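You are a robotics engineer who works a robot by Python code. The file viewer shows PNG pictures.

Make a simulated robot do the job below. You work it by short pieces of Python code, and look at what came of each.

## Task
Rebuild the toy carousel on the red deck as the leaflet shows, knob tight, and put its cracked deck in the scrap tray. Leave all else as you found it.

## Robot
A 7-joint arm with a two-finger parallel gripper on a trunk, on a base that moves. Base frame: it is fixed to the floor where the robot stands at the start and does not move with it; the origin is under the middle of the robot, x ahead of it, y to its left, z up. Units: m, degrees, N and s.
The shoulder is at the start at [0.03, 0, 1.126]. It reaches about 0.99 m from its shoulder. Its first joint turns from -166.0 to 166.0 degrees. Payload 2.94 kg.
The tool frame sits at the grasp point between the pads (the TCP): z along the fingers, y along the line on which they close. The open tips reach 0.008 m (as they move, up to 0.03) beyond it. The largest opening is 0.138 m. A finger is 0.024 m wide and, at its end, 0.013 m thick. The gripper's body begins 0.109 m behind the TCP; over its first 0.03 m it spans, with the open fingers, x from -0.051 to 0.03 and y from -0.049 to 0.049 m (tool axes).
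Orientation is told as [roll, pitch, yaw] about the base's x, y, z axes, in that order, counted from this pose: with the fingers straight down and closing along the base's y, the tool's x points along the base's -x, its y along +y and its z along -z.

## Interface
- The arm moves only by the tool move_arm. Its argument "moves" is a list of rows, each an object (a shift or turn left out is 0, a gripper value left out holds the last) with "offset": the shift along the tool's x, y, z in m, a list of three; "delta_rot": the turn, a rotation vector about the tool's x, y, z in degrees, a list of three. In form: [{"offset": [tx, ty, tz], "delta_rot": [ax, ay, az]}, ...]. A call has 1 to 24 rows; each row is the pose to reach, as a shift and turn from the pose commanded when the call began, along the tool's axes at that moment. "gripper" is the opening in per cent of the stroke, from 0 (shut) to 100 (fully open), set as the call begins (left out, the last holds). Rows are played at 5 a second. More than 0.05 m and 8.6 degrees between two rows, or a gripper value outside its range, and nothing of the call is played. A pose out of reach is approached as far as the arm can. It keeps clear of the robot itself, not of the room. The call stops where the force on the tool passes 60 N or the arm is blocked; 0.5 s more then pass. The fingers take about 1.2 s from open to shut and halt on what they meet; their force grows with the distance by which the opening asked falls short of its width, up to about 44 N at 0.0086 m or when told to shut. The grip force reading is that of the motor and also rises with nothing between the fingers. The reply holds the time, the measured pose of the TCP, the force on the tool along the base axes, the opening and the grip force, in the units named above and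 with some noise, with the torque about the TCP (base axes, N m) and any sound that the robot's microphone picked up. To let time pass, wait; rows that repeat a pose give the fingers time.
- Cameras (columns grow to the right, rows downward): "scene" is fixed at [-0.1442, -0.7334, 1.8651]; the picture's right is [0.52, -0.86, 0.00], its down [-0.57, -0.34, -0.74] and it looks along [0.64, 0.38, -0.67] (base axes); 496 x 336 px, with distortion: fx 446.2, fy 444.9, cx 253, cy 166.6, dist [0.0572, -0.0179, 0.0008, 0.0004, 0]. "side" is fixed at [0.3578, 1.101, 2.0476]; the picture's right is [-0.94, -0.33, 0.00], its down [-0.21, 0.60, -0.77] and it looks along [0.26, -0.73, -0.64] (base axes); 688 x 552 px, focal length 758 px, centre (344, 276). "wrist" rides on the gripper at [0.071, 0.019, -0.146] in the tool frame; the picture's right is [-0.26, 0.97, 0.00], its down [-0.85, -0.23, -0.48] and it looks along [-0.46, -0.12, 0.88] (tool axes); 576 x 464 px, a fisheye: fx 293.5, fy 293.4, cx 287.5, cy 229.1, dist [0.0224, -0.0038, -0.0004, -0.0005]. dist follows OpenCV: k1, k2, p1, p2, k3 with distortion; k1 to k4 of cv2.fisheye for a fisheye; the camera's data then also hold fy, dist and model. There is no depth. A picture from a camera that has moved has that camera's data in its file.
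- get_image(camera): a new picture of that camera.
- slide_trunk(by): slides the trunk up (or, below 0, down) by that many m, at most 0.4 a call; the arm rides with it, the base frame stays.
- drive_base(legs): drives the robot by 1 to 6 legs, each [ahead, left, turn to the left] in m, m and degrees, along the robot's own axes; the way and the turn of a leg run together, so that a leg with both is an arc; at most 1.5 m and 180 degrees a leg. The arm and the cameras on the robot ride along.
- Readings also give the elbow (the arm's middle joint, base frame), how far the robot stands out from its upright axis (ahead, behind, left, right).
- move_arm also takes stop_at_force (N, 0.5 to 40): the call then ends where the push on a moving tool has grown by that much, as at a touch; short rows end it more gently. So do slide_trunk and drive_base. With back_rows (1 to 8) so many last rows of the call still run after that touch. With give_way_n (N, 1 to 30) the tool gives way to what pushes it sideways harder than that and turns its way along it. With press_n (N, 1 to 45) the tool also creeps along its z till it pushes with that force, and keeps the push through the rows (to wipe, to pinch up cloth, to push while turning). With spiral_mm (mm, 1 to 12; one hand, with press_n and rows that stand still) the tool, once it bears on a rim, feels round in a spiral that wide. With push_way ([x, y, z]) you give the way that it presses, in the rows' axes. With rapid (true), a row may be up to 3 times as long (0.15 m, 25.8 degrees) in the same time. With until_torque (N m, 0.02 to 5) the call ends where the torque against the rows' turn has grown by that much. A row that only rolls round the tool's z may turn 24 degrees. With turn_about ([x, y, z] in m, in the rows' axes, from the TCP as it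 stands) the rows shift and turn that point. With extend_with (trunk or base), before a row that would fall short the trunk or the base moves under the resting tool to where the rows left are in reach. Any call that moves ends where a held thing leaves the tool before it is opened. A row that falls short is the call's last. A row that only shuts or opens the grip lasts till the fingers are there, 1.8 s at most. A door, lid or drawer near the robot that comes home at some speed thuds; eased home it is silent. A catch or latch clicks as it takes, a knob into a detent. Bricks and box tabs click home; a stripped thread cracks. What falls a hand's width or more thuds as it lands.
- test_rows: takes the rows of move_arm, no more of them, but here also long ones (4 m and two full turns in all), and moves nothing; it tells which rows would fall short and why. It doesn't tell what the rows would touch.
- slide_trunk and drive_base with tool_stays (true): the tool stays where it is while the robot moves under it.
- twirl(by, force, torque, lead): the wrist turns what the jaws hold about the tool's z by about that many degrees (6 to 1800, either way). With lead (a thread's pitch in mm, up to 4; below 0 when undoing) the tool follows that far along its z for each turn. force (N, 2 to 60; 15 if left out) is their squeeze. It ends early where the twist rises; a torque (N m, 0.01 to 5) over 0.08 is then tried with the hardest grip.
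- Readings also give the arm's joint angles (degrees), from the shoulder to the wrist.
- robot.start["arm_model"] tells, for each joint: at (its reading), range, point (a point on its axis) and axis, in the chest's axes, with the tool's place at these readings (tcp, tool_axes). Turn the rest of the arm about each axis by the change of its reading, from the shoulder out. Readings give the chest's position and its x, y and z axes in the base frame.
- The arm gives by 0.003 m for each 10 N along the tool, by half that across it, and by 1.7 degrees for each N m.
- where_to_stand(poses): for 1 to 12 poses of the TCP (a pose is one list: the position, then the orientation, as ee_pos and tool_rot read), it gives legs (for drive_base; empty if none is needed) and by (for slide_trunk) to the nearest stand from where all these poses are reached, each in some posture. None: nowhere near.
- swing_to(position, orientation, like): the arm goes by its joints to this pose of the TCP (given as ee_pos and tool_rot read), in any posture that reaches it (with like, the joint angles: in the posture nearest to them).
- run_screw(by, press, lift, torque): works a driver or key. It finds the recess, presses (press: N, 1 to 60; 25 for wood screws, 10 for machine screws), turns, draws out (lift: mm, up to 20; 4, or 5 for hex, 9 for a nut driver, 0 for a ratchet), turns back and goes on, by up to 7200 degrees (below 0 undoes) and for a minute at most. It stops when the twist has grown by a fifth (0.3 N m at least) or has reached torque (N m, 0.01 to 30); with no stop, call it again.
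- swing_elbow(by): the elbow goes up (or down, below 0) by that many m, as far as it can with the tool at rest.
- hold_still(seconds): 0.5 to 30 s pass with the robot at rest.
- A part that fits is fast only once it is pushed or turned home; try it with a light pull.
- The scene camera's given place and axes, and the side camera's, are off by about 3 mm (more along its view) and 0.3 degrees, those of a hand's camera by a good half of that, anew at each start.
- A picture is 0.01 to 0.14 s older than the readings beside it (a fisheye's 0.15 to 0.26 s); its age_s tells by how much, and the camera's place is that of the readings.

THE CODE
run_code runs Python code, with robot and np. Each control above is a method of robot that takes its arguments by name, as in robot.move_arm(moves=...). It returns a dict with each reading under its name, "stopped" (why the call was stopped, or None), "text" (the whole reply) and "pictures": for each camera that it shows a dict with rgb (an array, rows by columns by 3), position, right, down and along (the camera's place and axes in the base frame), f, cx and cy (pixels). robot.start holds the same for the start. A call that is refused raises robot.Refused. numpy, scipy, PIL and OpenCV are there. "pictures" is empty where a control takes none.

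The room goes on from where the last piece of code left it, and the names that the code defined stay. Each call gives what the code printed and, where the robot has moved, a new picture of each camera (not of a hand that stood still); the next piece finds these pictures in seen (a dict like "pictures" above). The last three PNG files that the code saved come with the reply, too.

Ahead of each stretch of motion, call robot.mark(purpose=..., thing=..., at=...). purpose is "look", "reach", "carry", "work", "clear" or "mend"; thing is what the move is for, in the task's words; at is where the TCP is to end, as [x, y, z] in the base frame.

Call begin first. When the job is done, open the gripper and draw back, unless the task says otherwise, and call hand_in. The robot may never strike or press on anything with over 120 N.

Request:
begin()

```text
The code runs in /workdir/runs/start0.
time: 0.0
ee_pos: [0.2502, -0.2384, 1.0818]
tool_rot: [0.0, 0.0, 0.0]
force: [-0.2, -0.9, -0.5]
moment: [-0.02, 0.0, 0.01]
grip_width: 0.1379
grip_force: 0.0
joint angles: [51.2, -5.6, 3.5, 123.5, 0.4, 62.0, -47.9]
elbow: [0.0309, 0.0019, 1.4904]
trunk travel left (down, up): [-0.346, 0.107]
robot x, y, heading: [-0.0005, -0.0024, -0.2]
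stands out: [0.3, 0.283, 0.283, 0.332]
chest position: [0.0, 0.0006, 1.1264]
chest axes: [[1.0, 0.0, 0.0], [0.0, 1.0, 0.0], [0.0, 0.0, 1.0]]
at 0 s; pictures: scene, wrist, side
```

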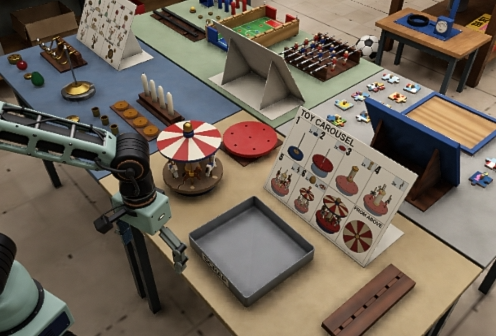

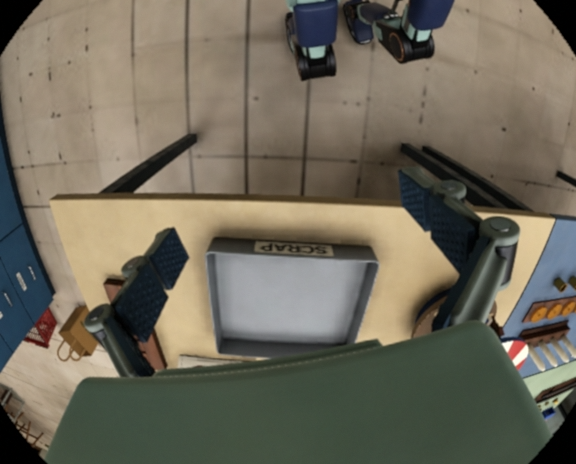

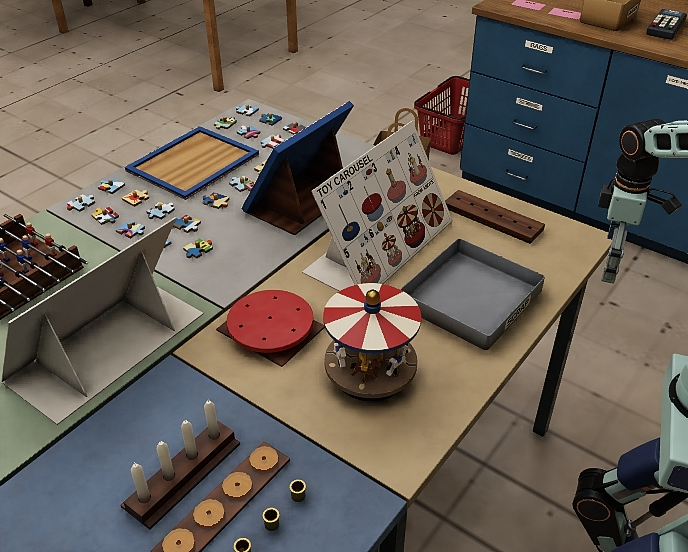

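```python
from PIL import Image
import cv2, json
print(robot.start.keys())
for k,v in robot.start.items():
    if k not in('pictures','text'): print(k,v)
P=robot.start['pictures']
for c,p in P.items():
    print(c,{k:v for k,v in p.items() if k!='rgb'})
def crop(p,box,s,name):
    im=Image.fromarray(p['rgb'] if isinstance(p,dict) else p).crop(box)
    im=im.resize((int(im.width*s),int(im.height*s)),Image.LANCZOS); im.save(name)
crop(P['scene'],(255,95,425,275),6,'a.png')
crop(P['side'],(210,260,440,420),5,'b.png')
crop(P['side'],(300,110,470,310),6,'c.png')
```

```text
dict_keys(['stopped', 'text', 'time', 'ee_pos', 'tool_rot', 'force', 'moment', 'grip_width', 'grip_force', 'joint angles', 'elbow', 'trunk travel left (down, up)', 'robot x, y, heading', 'stands out', 'chest position', 'chest axes', 'pictures', 'arm_model'])
stopped None
time 0.0
ee_pos [0.2502, -0.2384, 1.0818]
tool_rot [0.0, 0.0, 0.0]
force [-0.2, -0.9, -0.5]
moment [-0.02, 0.0, 0.01]
grip_width 0.1379
grip_force 0.0
joint angles [51.2, -5.6, 3.5, 123.5, 0.4, 62.0, -47.9]
elbow [0.0309, 0.0019, 1.4904]
trunk travel left (down, up) [-0.346, 0.107]
robot x, y, heading [-0.0005, -0.0024, -0.2]
stands out [0.3, 0.283, 0.283, 0.332]
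chest position [0.0, 0.0006, 1.1264]
chest axes [[1.0, 0.0, 0.0], [0.0, 1.0, 0.0], [0.0, 0.0, 1.0]]
arm_model {'at': [51.2, -5.57, 3.5, 123.54, 0.38, 62.02, -47.9], 'range': [[-164.0, 164.0], [-84.0, 118.0], [-147.0, 147.0], [2.0, 147.0], [-164.0, 164.0], [-115.0, 115.0], [-172.0, 172.0]], 'point': [[0.03, 0.0, -0.14], [0.03, 0.0, 0.0], [0.0234, 0.0082, 0.1075], [0.031, 0.002, 0.3616], [0.1083, -0.0831, 0.3393], [0.2492, -0.239, 0.2276], [0.2492, -0.239, 0.1576]], 'axis': [[0.0, 0.0, -1.0], [0.7793, 0.6266, 0.0], [-0.0608, 0.0756, 0.9953], [0.7398, 0.6729, -0.0059], [0.5921, -0.6552, -0.4692], [0.7419, 0.6706, -0.0001], [-0.0001, 0.0, -1.0]], 'slides': [False, False, False, False, False, False, False], 'tcp': [0.2492, -0.239, -0.0444], 'tool_axes': [[-1.0, -0.0001, 0.0001], [-0.0001, 1.0, 0.0], [-0.0001, 0.0, -1.0]]}
scene {'position': array([-0.1442, -0.7334,  1.8651]), 'right': array([ 0.5164, -0.8563,  0.    ]), 'down': array([-0.5712, -0.3445, -0.745 ]), 'along': array([ 0.638 ,  0.3847, -0.667 ]), 'f': 446.2, 'cx': 253.0, 'cy': 166.6, 'fy': 444.9, 'dist': array([ 0.0572, -0.0179,  0.0008,  0.0004,  0.    ]), 'model': 'radial', 'age_s': 0.04}
wrist {'position': array([ 0.1779, -0.2203,  1.2265]), 'right': array([ 2.635e-01,  9.647e-01, -1.000e-04]), 'down': array([ 0.8486, -0.2318,  0.4755]), 'along': array([ 0.4587, -0.1253, -0.8797]), 'f': 293.5, 'cx': 287.5, 'cy': 229.1, 'fy': 293.4, 'dist': array([ 0.0224, -0.0038, -0.0004, -0.0005]), 'model': 'fisheye', 'age_s': 0.223}
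side {'position': array([0.3578, 1.101 , 2.0476]), 'right': array([-0.9434, -0.3317,  0.    ]), 'down': array([-0.2118,  0.6025, -0.7695]), 'along': array([ 0.2552, -0.726 , -0.6386]), 'f': 758.3, 'cx': 344.0, 'cy': 276.0, 'age_s': 0.033}
at 0 s; pictures: a.png, b.png, c.png
```

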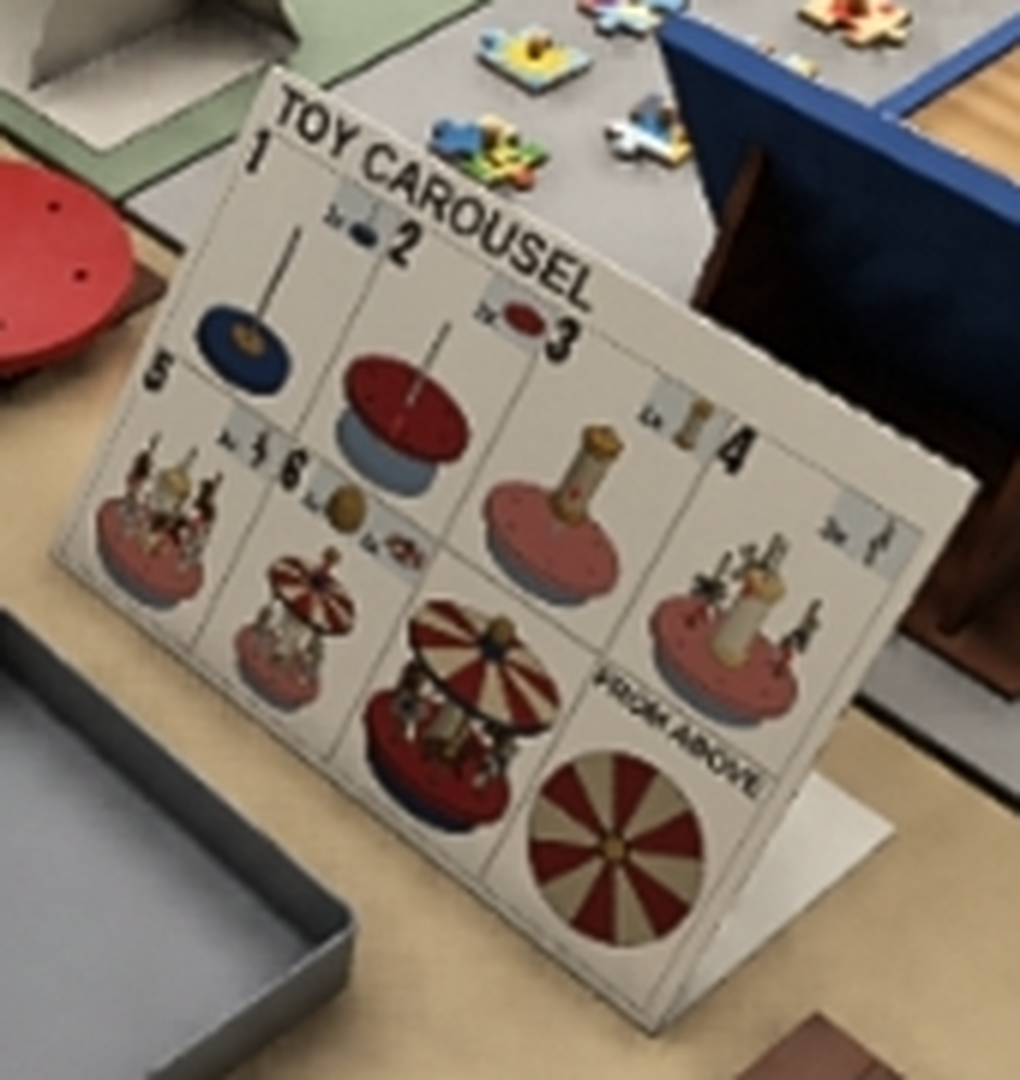

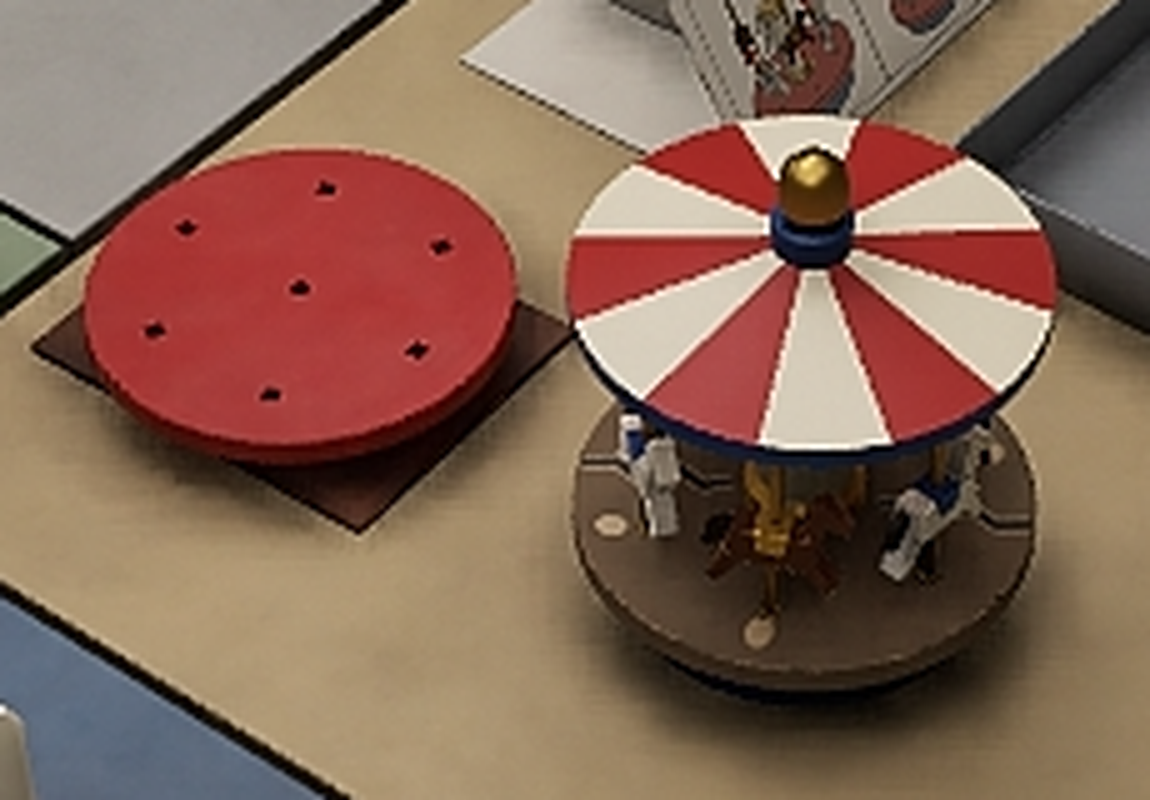

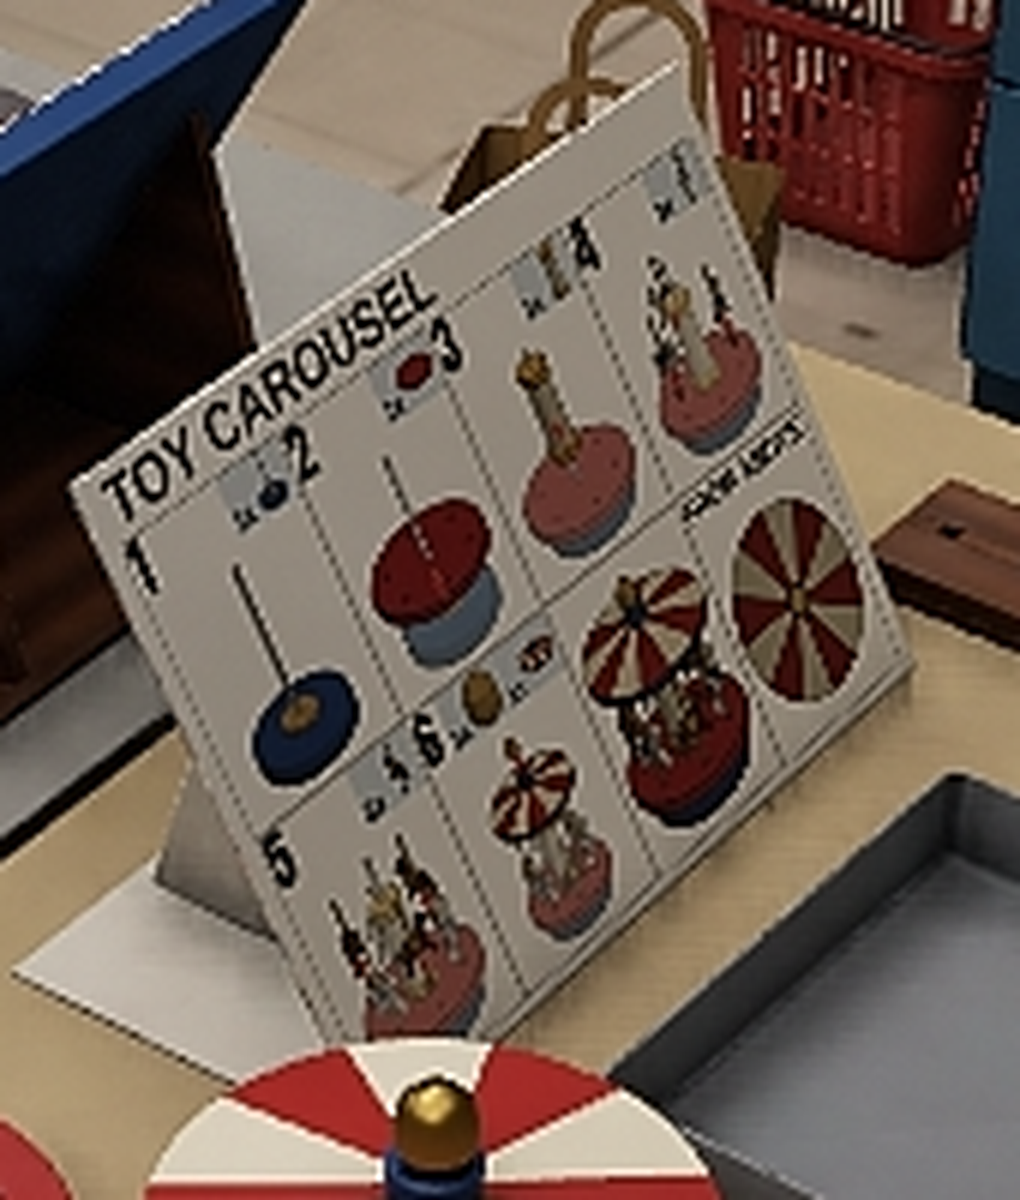

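```python
def avg(cam,n=8):
    ims=[];p=None
    for i in range(n):
        r=robot.get_image(camera=cam); p=r['pictures'][cam]; ims.append(p['rgb'].astype(float))
    q=dict(p); q['rgb']=np.clip(np.mean(ims,0)+.5,0,255).astype(np.uint8); return q
S0=avg('scene'); D0=avg('side'); W0=avg('wrist',4)
print(robot.get_image(camera='side')['text'])
crop(S0,(145,105,290,210),8,'a.png')
crop(S0,(300,250,440,336),7,'b.png')
crop(D0,(430,175,560,255),8,'c.png')
```

```text
taken
at 0 s; pictures: a.png, b.png, c.png
```

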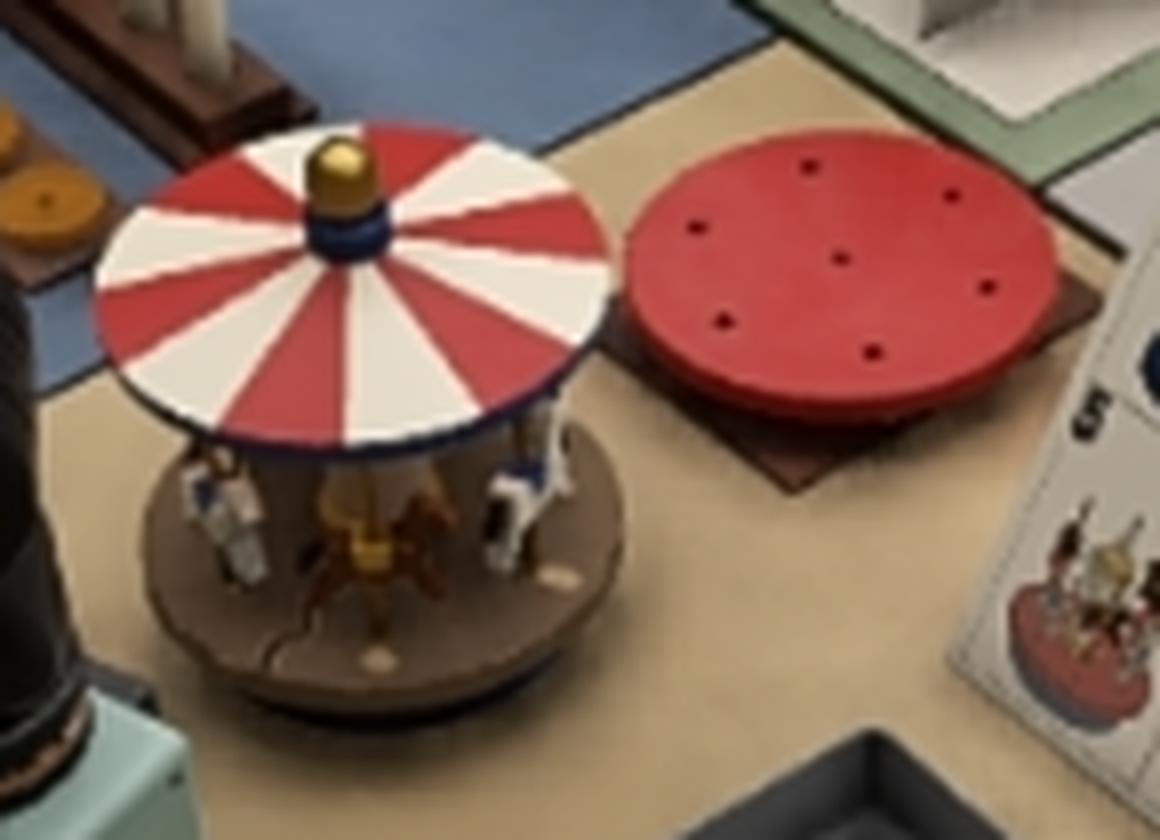

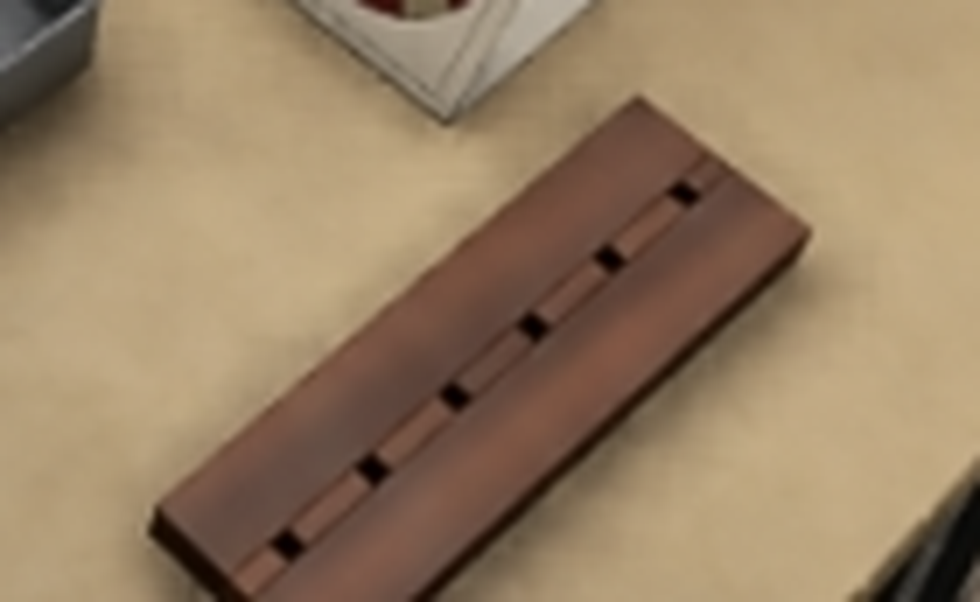

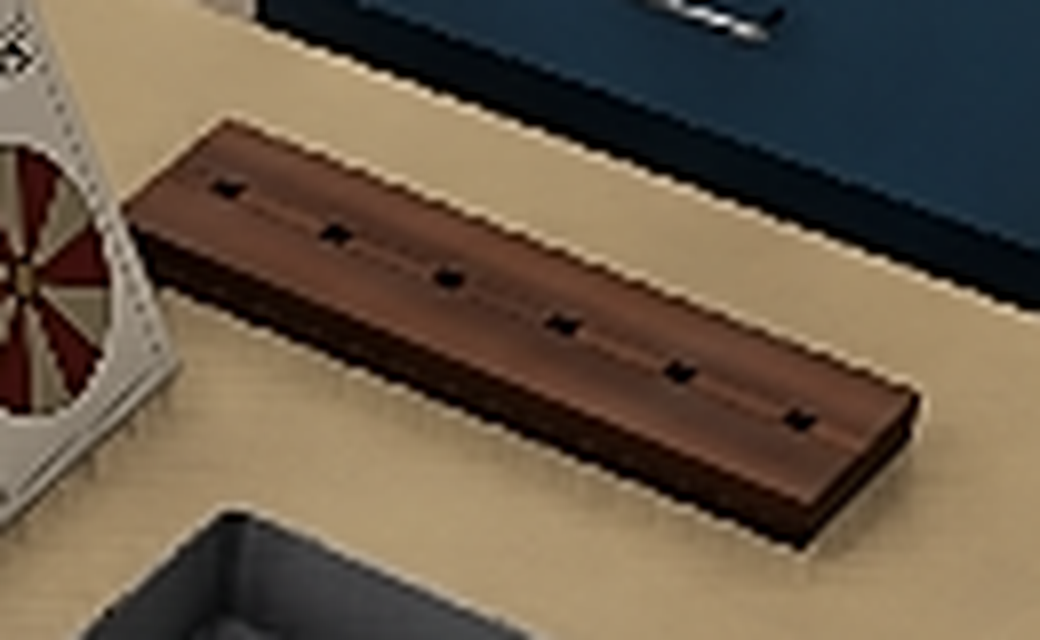

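```python
from scipy.spatial.transform import Rotation as Rot
from scipy.optimize import least_squares
np.set_printoptions(precision=4,suppress=True,linewidth=160)
def Kof(p): return np.array([[p['f'],0,p['cx']],[0,p.get('fy',p['f']),p['cy']],[0,0,1.]])
def Rc(p): return np.array([p['right'],p['down'],p['along']],float)
def ray(p,uv):
    uv=np.array(uv,float).reshape(1,1,2); m=p.get('model')
    if m=='fisheye': x=cv2.fisheye.undistortPoints(uv,Kof(p),np.array(p['dist'],float))[0,0]
    elif m=='radial': x=cv2.undistortPoints(uv,Kof(p),np.array(p['dist'],float))[0,0]
    else: x=(uv[0,0]-[p['cx'],p['cy']])/p['f']
    d=Rc(p).T@np.array([x[0],x[1],1.]); return np.array(p['position'],float),d/np.linalg.norm(d)
def proj(p,X):
    X=np.array(X,float); one=X.ndim==1; X=X.reshape(-1,3)
    c=(X-np.array(p['position']))@Rc(p).T; m=p.get('model')
    if m=='fisheye':
        r=np.hypot(c[:,0],c[:,1])+1e-12; th=np.arctan2(r,c[:,2]); k=p['dist']
        td=th*(1+k[0]*th**2+k[1]*th**4+k[2]*th**6+k[3]*th**8)
        uv=np.c_[p['cx']+p['f']*td*c[:,0]/r,p['cy']+p['fy']*td*c[:,1]/r]
    elif m=='radial': uv=cv2.projectPoints(c,np.zeros(3),np.zeros(3),Kof(p),np.array(p['dist'],float))[0][:,0]
    else: uv=np.c_[p['cx']+p['f']*c[:,0]/c[:,2],p['cy']+p['f']*c[:,1]/c[:,2]]
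    return uv[0] if one else uv
def tri(obs):
    A=np.zeros((3,3));b=np.zeros(3);rs=[ray(p,uv) for p,uv in obs]
    for o,d in rs:
        M=np.eye(3)-np.outer(d,d);A+=M;b+=M@o
    X=np.linalg.solve(A,b)
    return X,[round(float(np.linalg.norm(np.cross(X-o,d)))*1000,1) for o,d in rs]
def onz(p,uv,z):
    o,d=ray(p,uv); return o+d*(z-o[2])/d[2]
def cp(box,s,xy): return (box[0]+(xy[0]+.5)/s-.5, box[1]+(xy[1]+.5)/s-.5)
sa=lambda x,y:cp((145,105),8,(x,y)); db=lambda x,y:cp((210,260),5,(x,y))
sr=lambda x,y:cp((300,250),7,(x,y)); dr=lambda x,y:cp((430,175),8,(x,y))
print('red centre',tri([(S0,sa(840,258)),(D0,db(300,288))]))
sh=[(810,166),(952,195),(988,287),(873,352),(724,320),(697,227)]
dh=[(326,188),(442,246),(418,350),(271,394),(154,330),(186,228)]
for a in sh:
    best=min([(max(tri([(S0,sa(*a)),(D0,db(*b))])[1])+1000*abs(tri([(S0,sa(*a)),(D0,db(*b))])[0][2]-tri([(S0,sa(840,258)),(D0,db(300,288))])[0][2]),b) for b in dh])
    print(a,best[1],tri([(S0,sa(*a)),(D0,db(*best[1]))]))
print('knob',tri([(S0,sa(342,172)),(D0,db(815,183))]))
print('hub',tri([(S0,sa(347,228)),(D0,db(812,232))]))
for a,b in zip([(684,193),(609,258),(533,326),(455,396),(372,468),(289,544)],[(227,187),(335,233),(449,278),(562,324),(679,372),(799,419)]):
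    print('rack',tri([(S0,sr(*a)),(D0,dr(*b))]))
print('mat corner',tri([(S0,sa(793,492)),(D0,db(578,325))]))
print('leaf corner',tri([(S0,cp((255,95),6,(655,1035))),(D0,cp((300,110),6,(914,672)))]))
print('leaf top',tri([(S0,cp((255,95),6,(980,482))),(D0,cp((300,110),6,(680,62)))]),tri([(S0,cp((255,95),6,(275,66))),(D0,cp((300,110),6,(70,482)))]))
```

```text
red centre (array([ 0.9491, -0.0573,  0.8575]), [3.0, 3.0])
(810, 166) (154, 330) (array([ 1.0006, -0.0091,  0.8581]), [3.4, 3.4])
(952, 195) (186, 228) (array([ 1.0163, -0.0775,  0.8578]), [3.1, 3.1])
(988, 287) (326, 188) (array([ 0.9656, -0.1257,  0.8575]), [3.0, 3.0])
(873, 352) (442, 246) (array([ 0.898 , -0.1054,  0.8581]), [3.3, 3.3])
(724, 320) (418, 350) (array([ 0.8823, -0.0369,  0.8582]), [3.7, 3.7])
(697, 227) (271, 394) (array([0.9337, 0.011 , 0.8578]), [3.6, 3.6])
knob (array([0.6859, 0.0033, 1.0495]), [4.2, 4.2])
hub (array([0.686 , 0.0038, 1.023 ]), [3.7, 3.7])
rack (array([ 0.6498, -0.7022,  0.8447]), [1.3, 1.3])
rack (array([ 0.6077, -0.6872,  0.8441]), [1.2, 1.2])
rack (array([ 0.5647, -0.6728,  0.8444]), [1.5, 1.5])
rack (array([ 0.5227, -0.6585,  0.8443]), [1.5, 1.5])
rack (array([ 0.4801, -0.6435,  0.8444]), [1.8, 1.8])
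rack (array([ 0.4377, -0.6295,  0.8447]), [2.1, 2.1])
mat corner (array([ 0.8305, -0.1058,  0.8275]), [2.6, 2.6])
leaf corner (array([ 0.646 , -0.6126,  0.8256]), [3.3, 3.3])
leaf top (array([ 0.785 , -0.6597,  1.0885]), [1.8, 1.8]) (array([ 0.918 , -0.2628,  1.0851]), [1.4, 1.4])
at 0 s; pictures: none, as the robot has not moved
```

```python
def topview(p,z,x0,x1,y0,y1,res,name=None,grid=0.1):
    xs=np.arange(x1,x0,-res); ys=np.arange(y1,y0,-res)
    X,Y=np.meshgrid(xs,ys,indexing='ij')
    uv=proj(p,np.c_[X.ravel(),Y.ravel(),np.full(X.size,z)]).reshape(X.shape+(2,)).astype(np.float32)
    im=cv2.remap(p['rgb'],uv[...,0],uv[...,1],cv2.INTER_CUBIC)
    if grid:
        for x in np.arange(np.ceil(x0/grid)*grid,x1,grid):
            r=int(round((x1-x)/res)); cv2.line(im,(0,r),(im.shape[1],r),(0,255,255),1); cv2.putText(im,'%.2f'%x,(2,r-2),0,.45,(255,0,255),1)
        for y in np.arange(np.ceil(y0/grid)*grid,y1,grid):
            c=int(round((y1-y)/res)); cv2.line(im,(c,0),(c,im.shape[0]),(0,255,255),1); cv2.putText(im,'%.2f'%y,(c+2,12),0,.45,(255,0,255),1)
    if name: Image.fromarray(im).save(name)
    return im
topview(S0,0.825,0.25,1.2,-0.95,0.35,0.001,'a.png')
topview(D0,0.825,0.25,1.2,-0.95,0.35,0.001,'b.png')
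a=Image.fromarray(S0['rgb']).crop((90,120,210,290)).resize((720,1020),Image.LANCZOS)
b=Image.fromarray(D0['rgb']).crop((580,120,688,290)).resize((648,1020),Image.LANCZOS)
c=Image.new('RGB',(1368,1020));c.paste(a,(0,0));c.paste(b,(720,0));c.save('c.png')
```

```text
at 0 s; pictures: a.png, b.png, c.png
```

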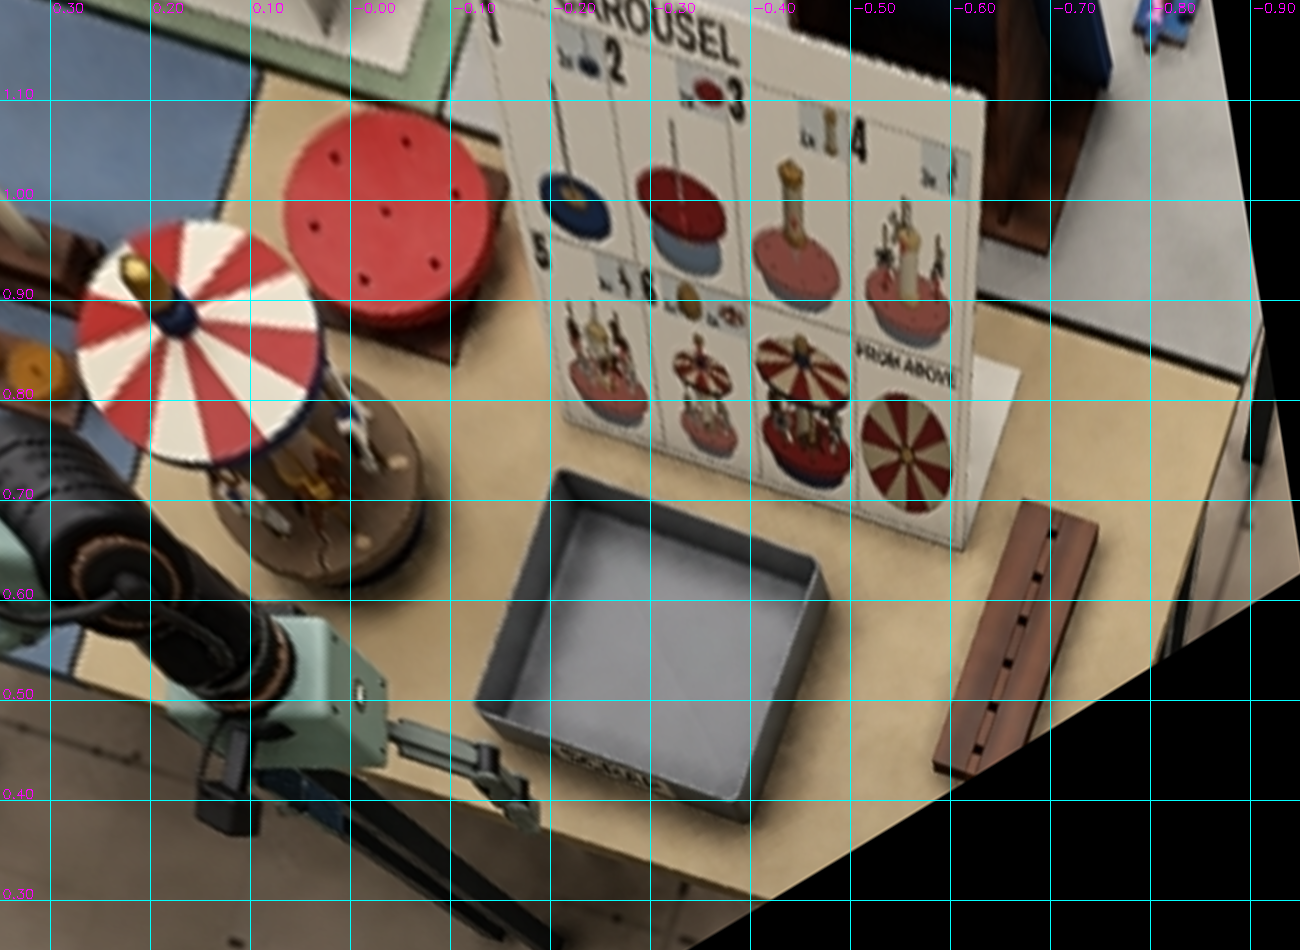

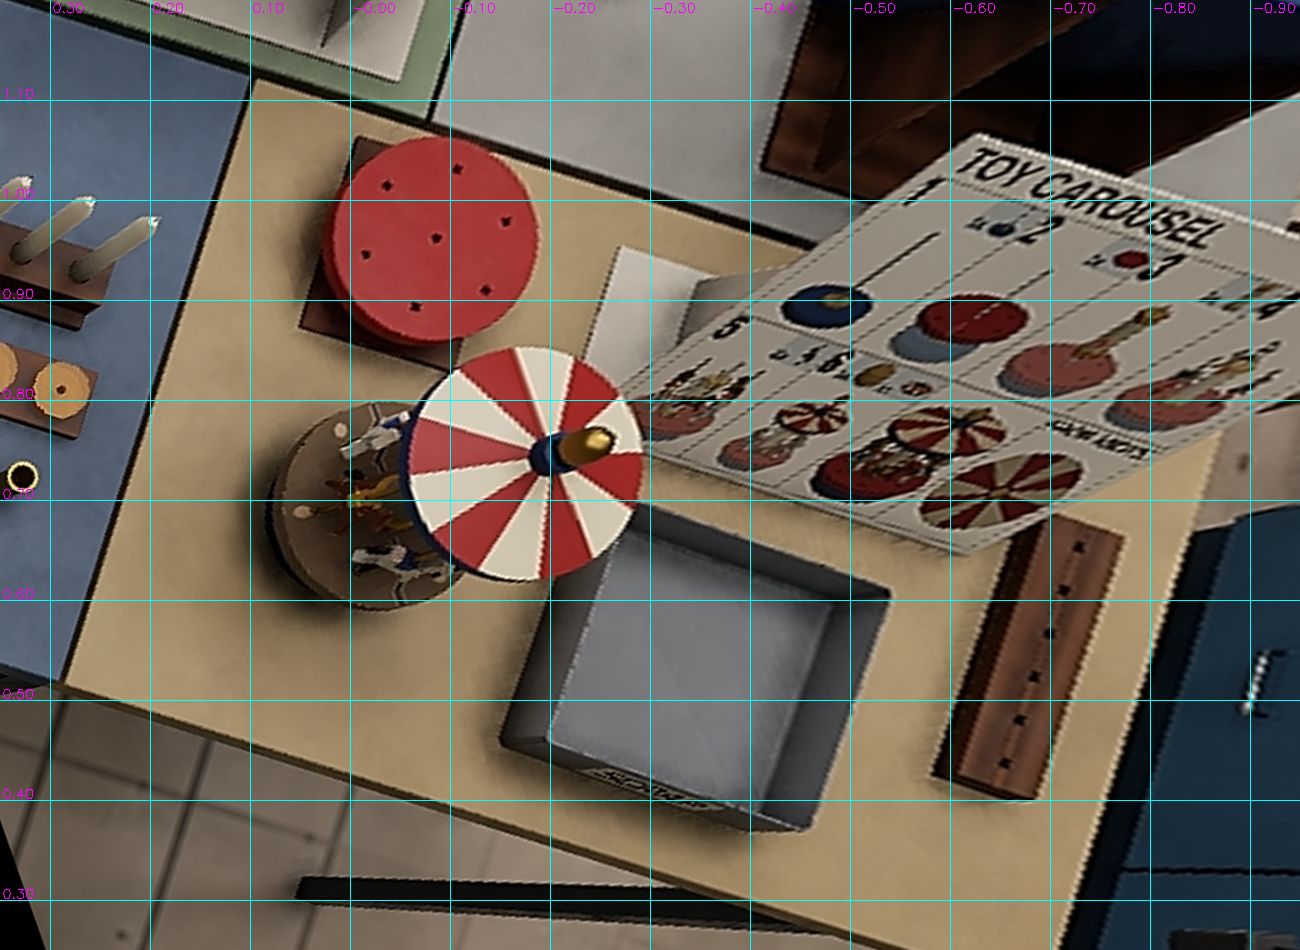

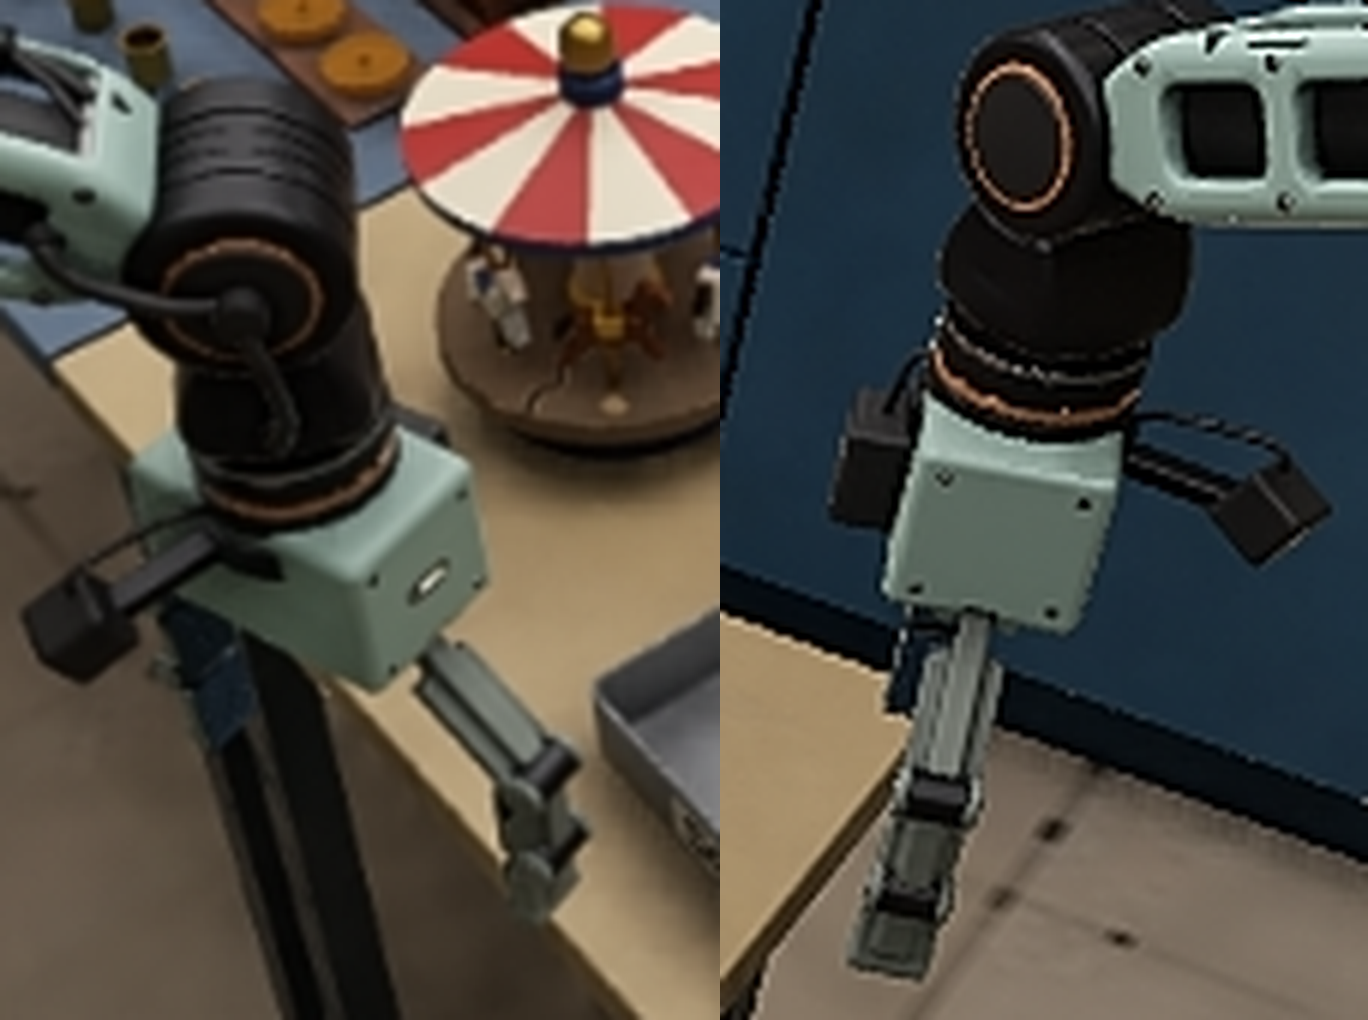

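```python
R0=np.diag([-1.,1,-1])
def Rtool(rpy): return Rot.from_euler('xyz',rpy,degrees=True).as_matrix()@R0
def rpy_of(R): return Rot.from_matrix(R@R0.T).as_euler('xyz',degrees=True)
st=robot.start
Rt=Rtool(st['tool_rot']); pt=np.array(st['ee_pos'])
CAMP=Rt.T@(W0['position']-pt); CAMR=Rc(W0)@Rt
print(CAMP,CAMR)
crop(W0,(60,140,560,400),2.6,'a.png')
crop(S0,(210,115,295,175),14,'b.png')
crop(D0,(315,335,430,410),11,'c.png')
```

```text
[ 0.0723  0.0181 -0.1447] [[-0.2635  0.9647  0.0001]
 [-0.8486 -0.2318 -0.4755]
 [-0.4587 -0.1253  0.8797]]
at 0 s; pictures: a.png, b.png, c.png
```

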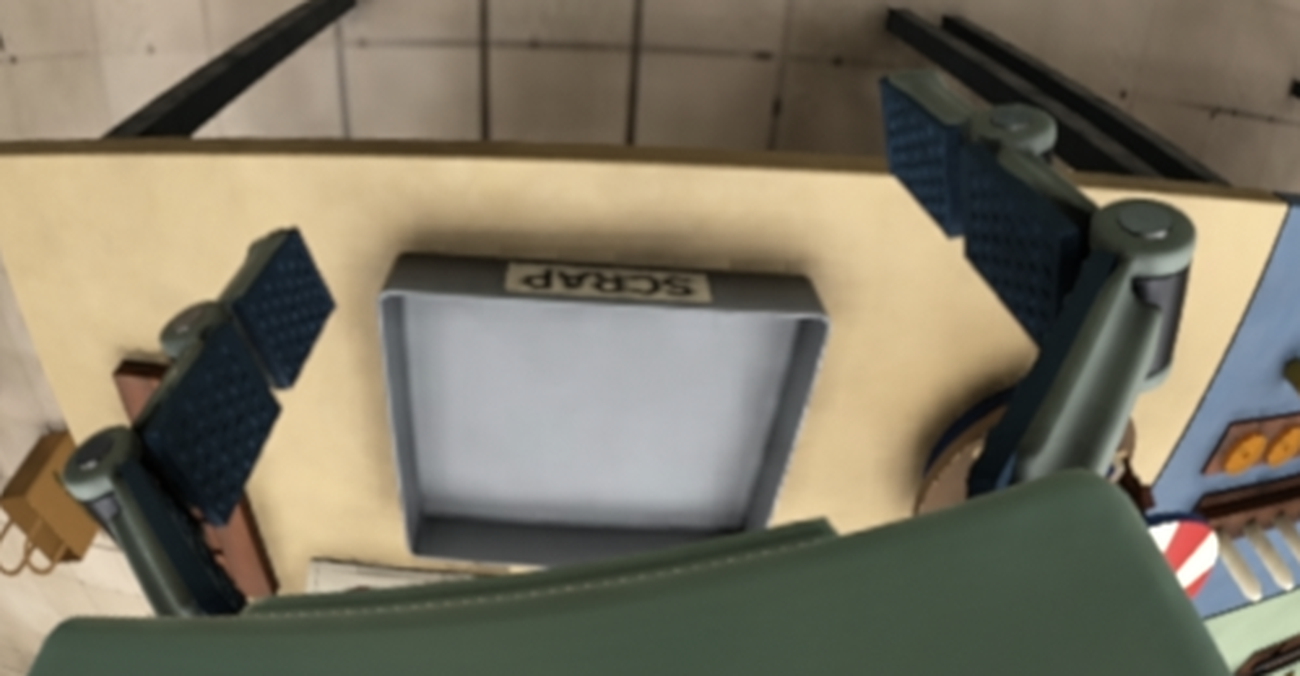

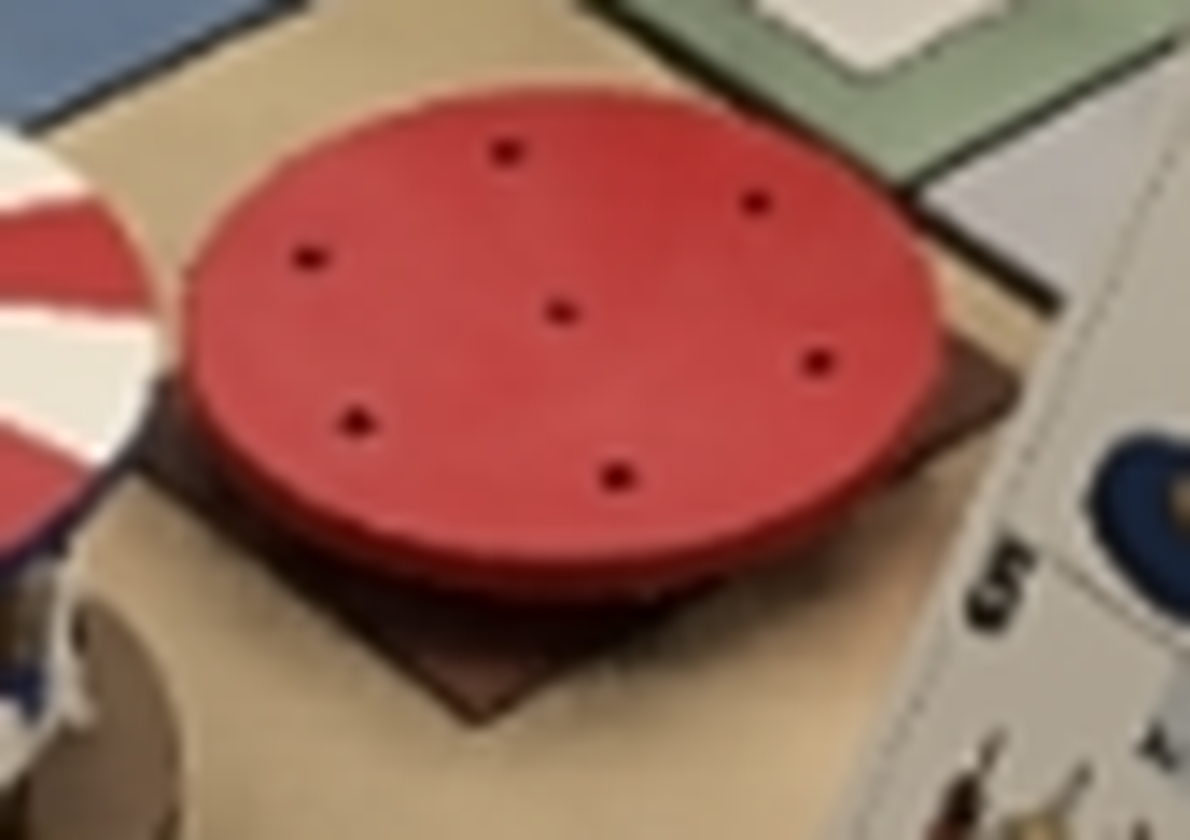

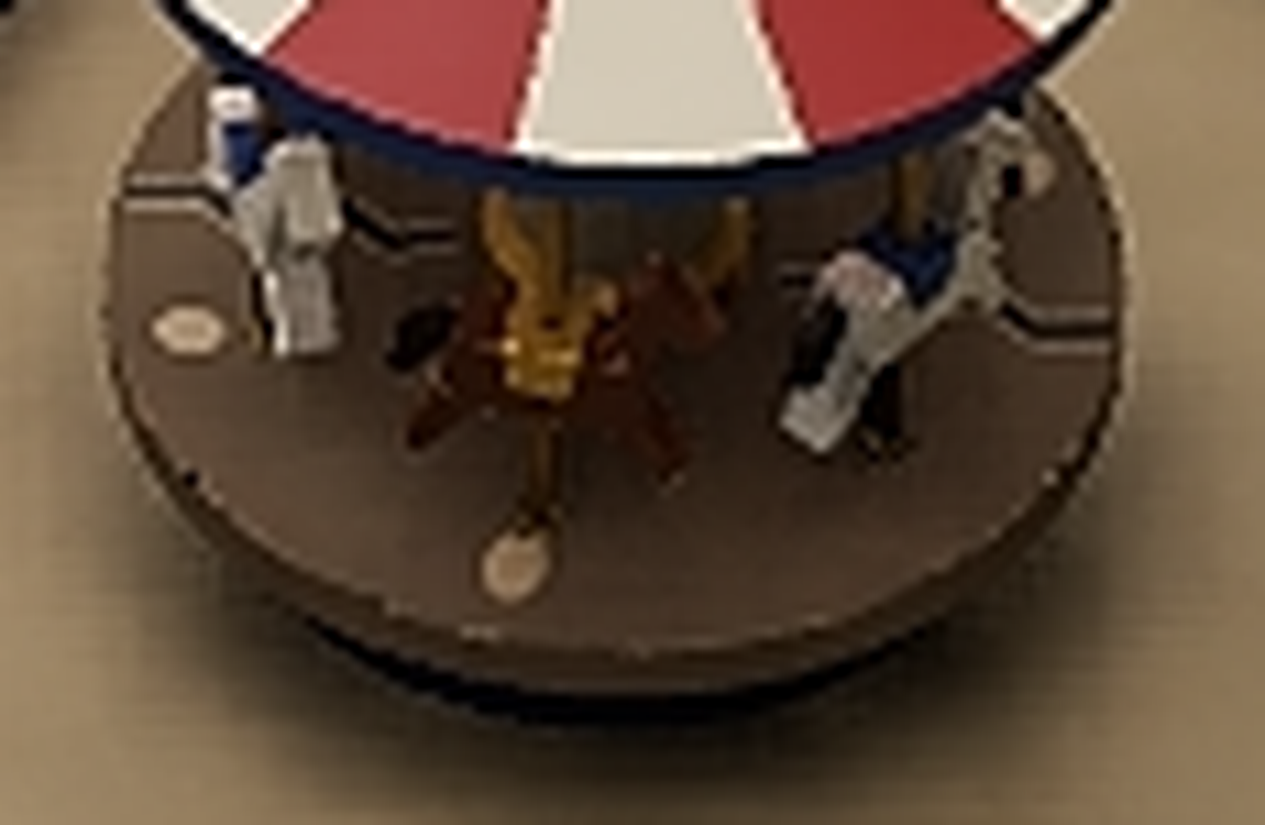

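```python
WT=dict(W0); WT['position']=CAMP; WT['right'],WT['down'],WT['along']=CAMR
def onplane(p,uv,n,c):
    o,d=ray(p,uv); n=np.array(n,float); return o+d*(c-o@n)/(d@n)
wa=lambda x,y:cp((60,140),2.6,(x,y))
for nm,xy,x in [('L tip +x',(297,229),.012),('L tip -x',(336,305),-.012),('L pad1 end +x',(228,305),.012),('L pad1 end -x',(288,388),-.012),('L pad2 end +x',(140,440),.012),('L joint1',(182,330),.012),('L joint2',(90,462),.013),
  ('R tip +x',(880,80),.012),('R tip -x',(885,165),-.012),('R tip outer',(935,72),.012),('R pad1 end',(958,130),.012),('R joint1',(1008,123),.012),('R joint2',(1143,220),.013),('R joint2 out',(1193,235),.013),('R link',(1070,470),.012),('R link out',(1112,465),.01),('R link in',(1000,440),.012)]:
    print(nm,onplane(WT,wa(*xy),[1,0,0],x))
# circles
dc=lambda x,y:cp((315,335),11,(x,y))
def fitcirc(obs,x0):
    def f(x):
        r=[]
        for p,uvs in obs:
            for uv in uvs:
                q=onz(p,uv,x[2]); r.append(np.hypot(q[0]-x[0],q[1]-x[1])-x[3])
        return r
    s=least_squares(f,x0); return s.x,np.abs(s.fun).max()
def circz(p,uvs,z):
    q=np.array([onz(p,uv,z)[:2] for uv in uvs]); s=least_squares(lambda x:np.hypot(*(q-x[:2]).T)-x[2],[*q.mean(0),.08]); return s.x,np.abs(s.fun).max()
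top_d=[dc(*a) for a in [(210,60),(130,180),(115,290),(190,478),(400,605),(640,652),(880,605),(1050,478),(1120,320),(1095,160)]]
top_s=[sa(*a) for a in [(185,455),(147,540),(175,620),(270,675),(380,685),(500,655),(590,595),(620,520),(590,440)]]
for z in(.85,.86,.87): print(z,circz(D0,top_d,z),circz(S0,top_s,z))
print('spot',tri([(S0,sa(558,577)),(D0,dc(1030,175))]))
can_d=[db(*a) for a in [(740,122),(858,120),(965,158),(1043,230),(1052,312),(1000,392),(892,442),(760,444),(647,400),(575,322),(572,238),(640,163)]]
can_s=[sa(*a) for a in [(362,124),(478,141),(575,193),(608,260),(575,348),(482,410),(343,445),(218,425),(122,365),(97,290),(140,208),(240,152)]]
for z in(.99,1.0,1.01): print(z,circz(D0,can_d,z),circz(S0,can_s,z))
```

```text
L tip +x [ 0.012  -0.0714  0.0083]
L tip -x [-0.012  -0.0727  0.0111]
L pad1 end +x [ 0.012  -0.0771 -0.0225]
L pad1 end -x [-0.012  -0.075  -0.0215]
L pad2 end +x [ 0.012 -0.077 -0.064]
L joint1 [ 0.012  -0.0866 -0.0286]
L joint2 [ 0.013  -0.0854 -0.0694]
R tip +x [0.012  0.0667 0.0092]
R tip -x [-0.012   0.0676  0.0155]
R tip outer [0.012  0.079  0.0067]
R pad1 end [ 0.012   0.0705 -0.0235]
R joint1 [ 0.012   0.08   -0.0254]
R joint2 [ 0.013   0.0814 -0.0661]
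R joint2 out [ 0.013   0.0858 -0.0726]
R link [ 0.012   0.0496 -0.1008]
R link out [ 0.01    0.0551 -0.1006]
R link in [ 0.012   0.0446 -0.0943]
0.85 (array([ 0.6873, -0.0126,  0.1005]), np.float64(0.0011078626672974268)) (array([0.708 , 0.019 , 0.0993]), np.float64(0.0012602506662394292))
0.86 (array([ 0.6846, -0.0033,  0.0996]), np.float64(0.0010986119771426578)) (array([0.6996, 0.0116, 0.0983]), np.float64(0.001247835626592253))
0.87 (array([0.6818, 0.006 , 0.0988]), np.float64(0.0010893612709180905)) (array([0.6912, 0.0041, 0.0974]), np.float64(0.00123542058707099))
spot (array([ 0.6502, -0.0771,  0.8699]), [40.8, 40.8])
0.99 (array([ 0.6853, -0.0033,  0.1006]), np.float64(0.0009479540507785211)) (array([0.7002, 0.0122, 0.1002]), np.float64(0.0020040526923137264))
1.0 (array([0.6822, 0.0071, 0.0996]), np.float64(0.0009389907906687395)) (array([0.6906, 0.0037, 0.099 ]), np.float64(0.00198115185055156))
1.01 (array([0.6791, 0.0175, 0.0987]), np.float64(0.0009300275339827607)) (array([ 0.6809, -0.0048,  0.0979]), np.float64(0.0019582510152364035))
at 0 s; pictures: none, as the robot has not moved
```

```python
a=Image.fromarray(D0['rgb']).crop((520,330,688,552)).resize((672,888),Image.LANCZOS)
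b=Image.fromarray(S0['rgb']).crop((0,190,200,336)).resize((800,584),Image.LANCZOS)
w=Image.fromarray(W0['rgb']).crop((250,0,480,90)).resize((800,304),Image.LANCZOS)
c=Image.new('RGB',(1472,888));c.paste(a,(0,0));c.paste(b,(672,0));c.paste(w,(672,584));c.save('c.png')
print(tri([(D0,(598,500)),(W0,(412,48))]))
print(tri([(D0,(598,500)),(W0,(316,62))]))
poses=[[0.75,0.04,0.98,0,0,0],[0.65,-0.70,0.96,0,0,0],[0.65,-0.70,1.06,0,0,0],[0.686,0.003,1.2,0,0,0],[0.686,0.003,0.9,0,0,0]]
print(robot.where_to_stand(poses=poses)['text'])
```

```text
(array([0.1578, 0.036 , 0.6484]), [0.6, 0.6])
(array([ 0.1344, -0.1334,  0.4266]), [7.5, 7.5])
legs: [[0.225, -0.225, 0.0], [0.0, 0.0, -15.0]]
by: 0.0
at 0 s; pictures: scene, wrist, side, c.png
```

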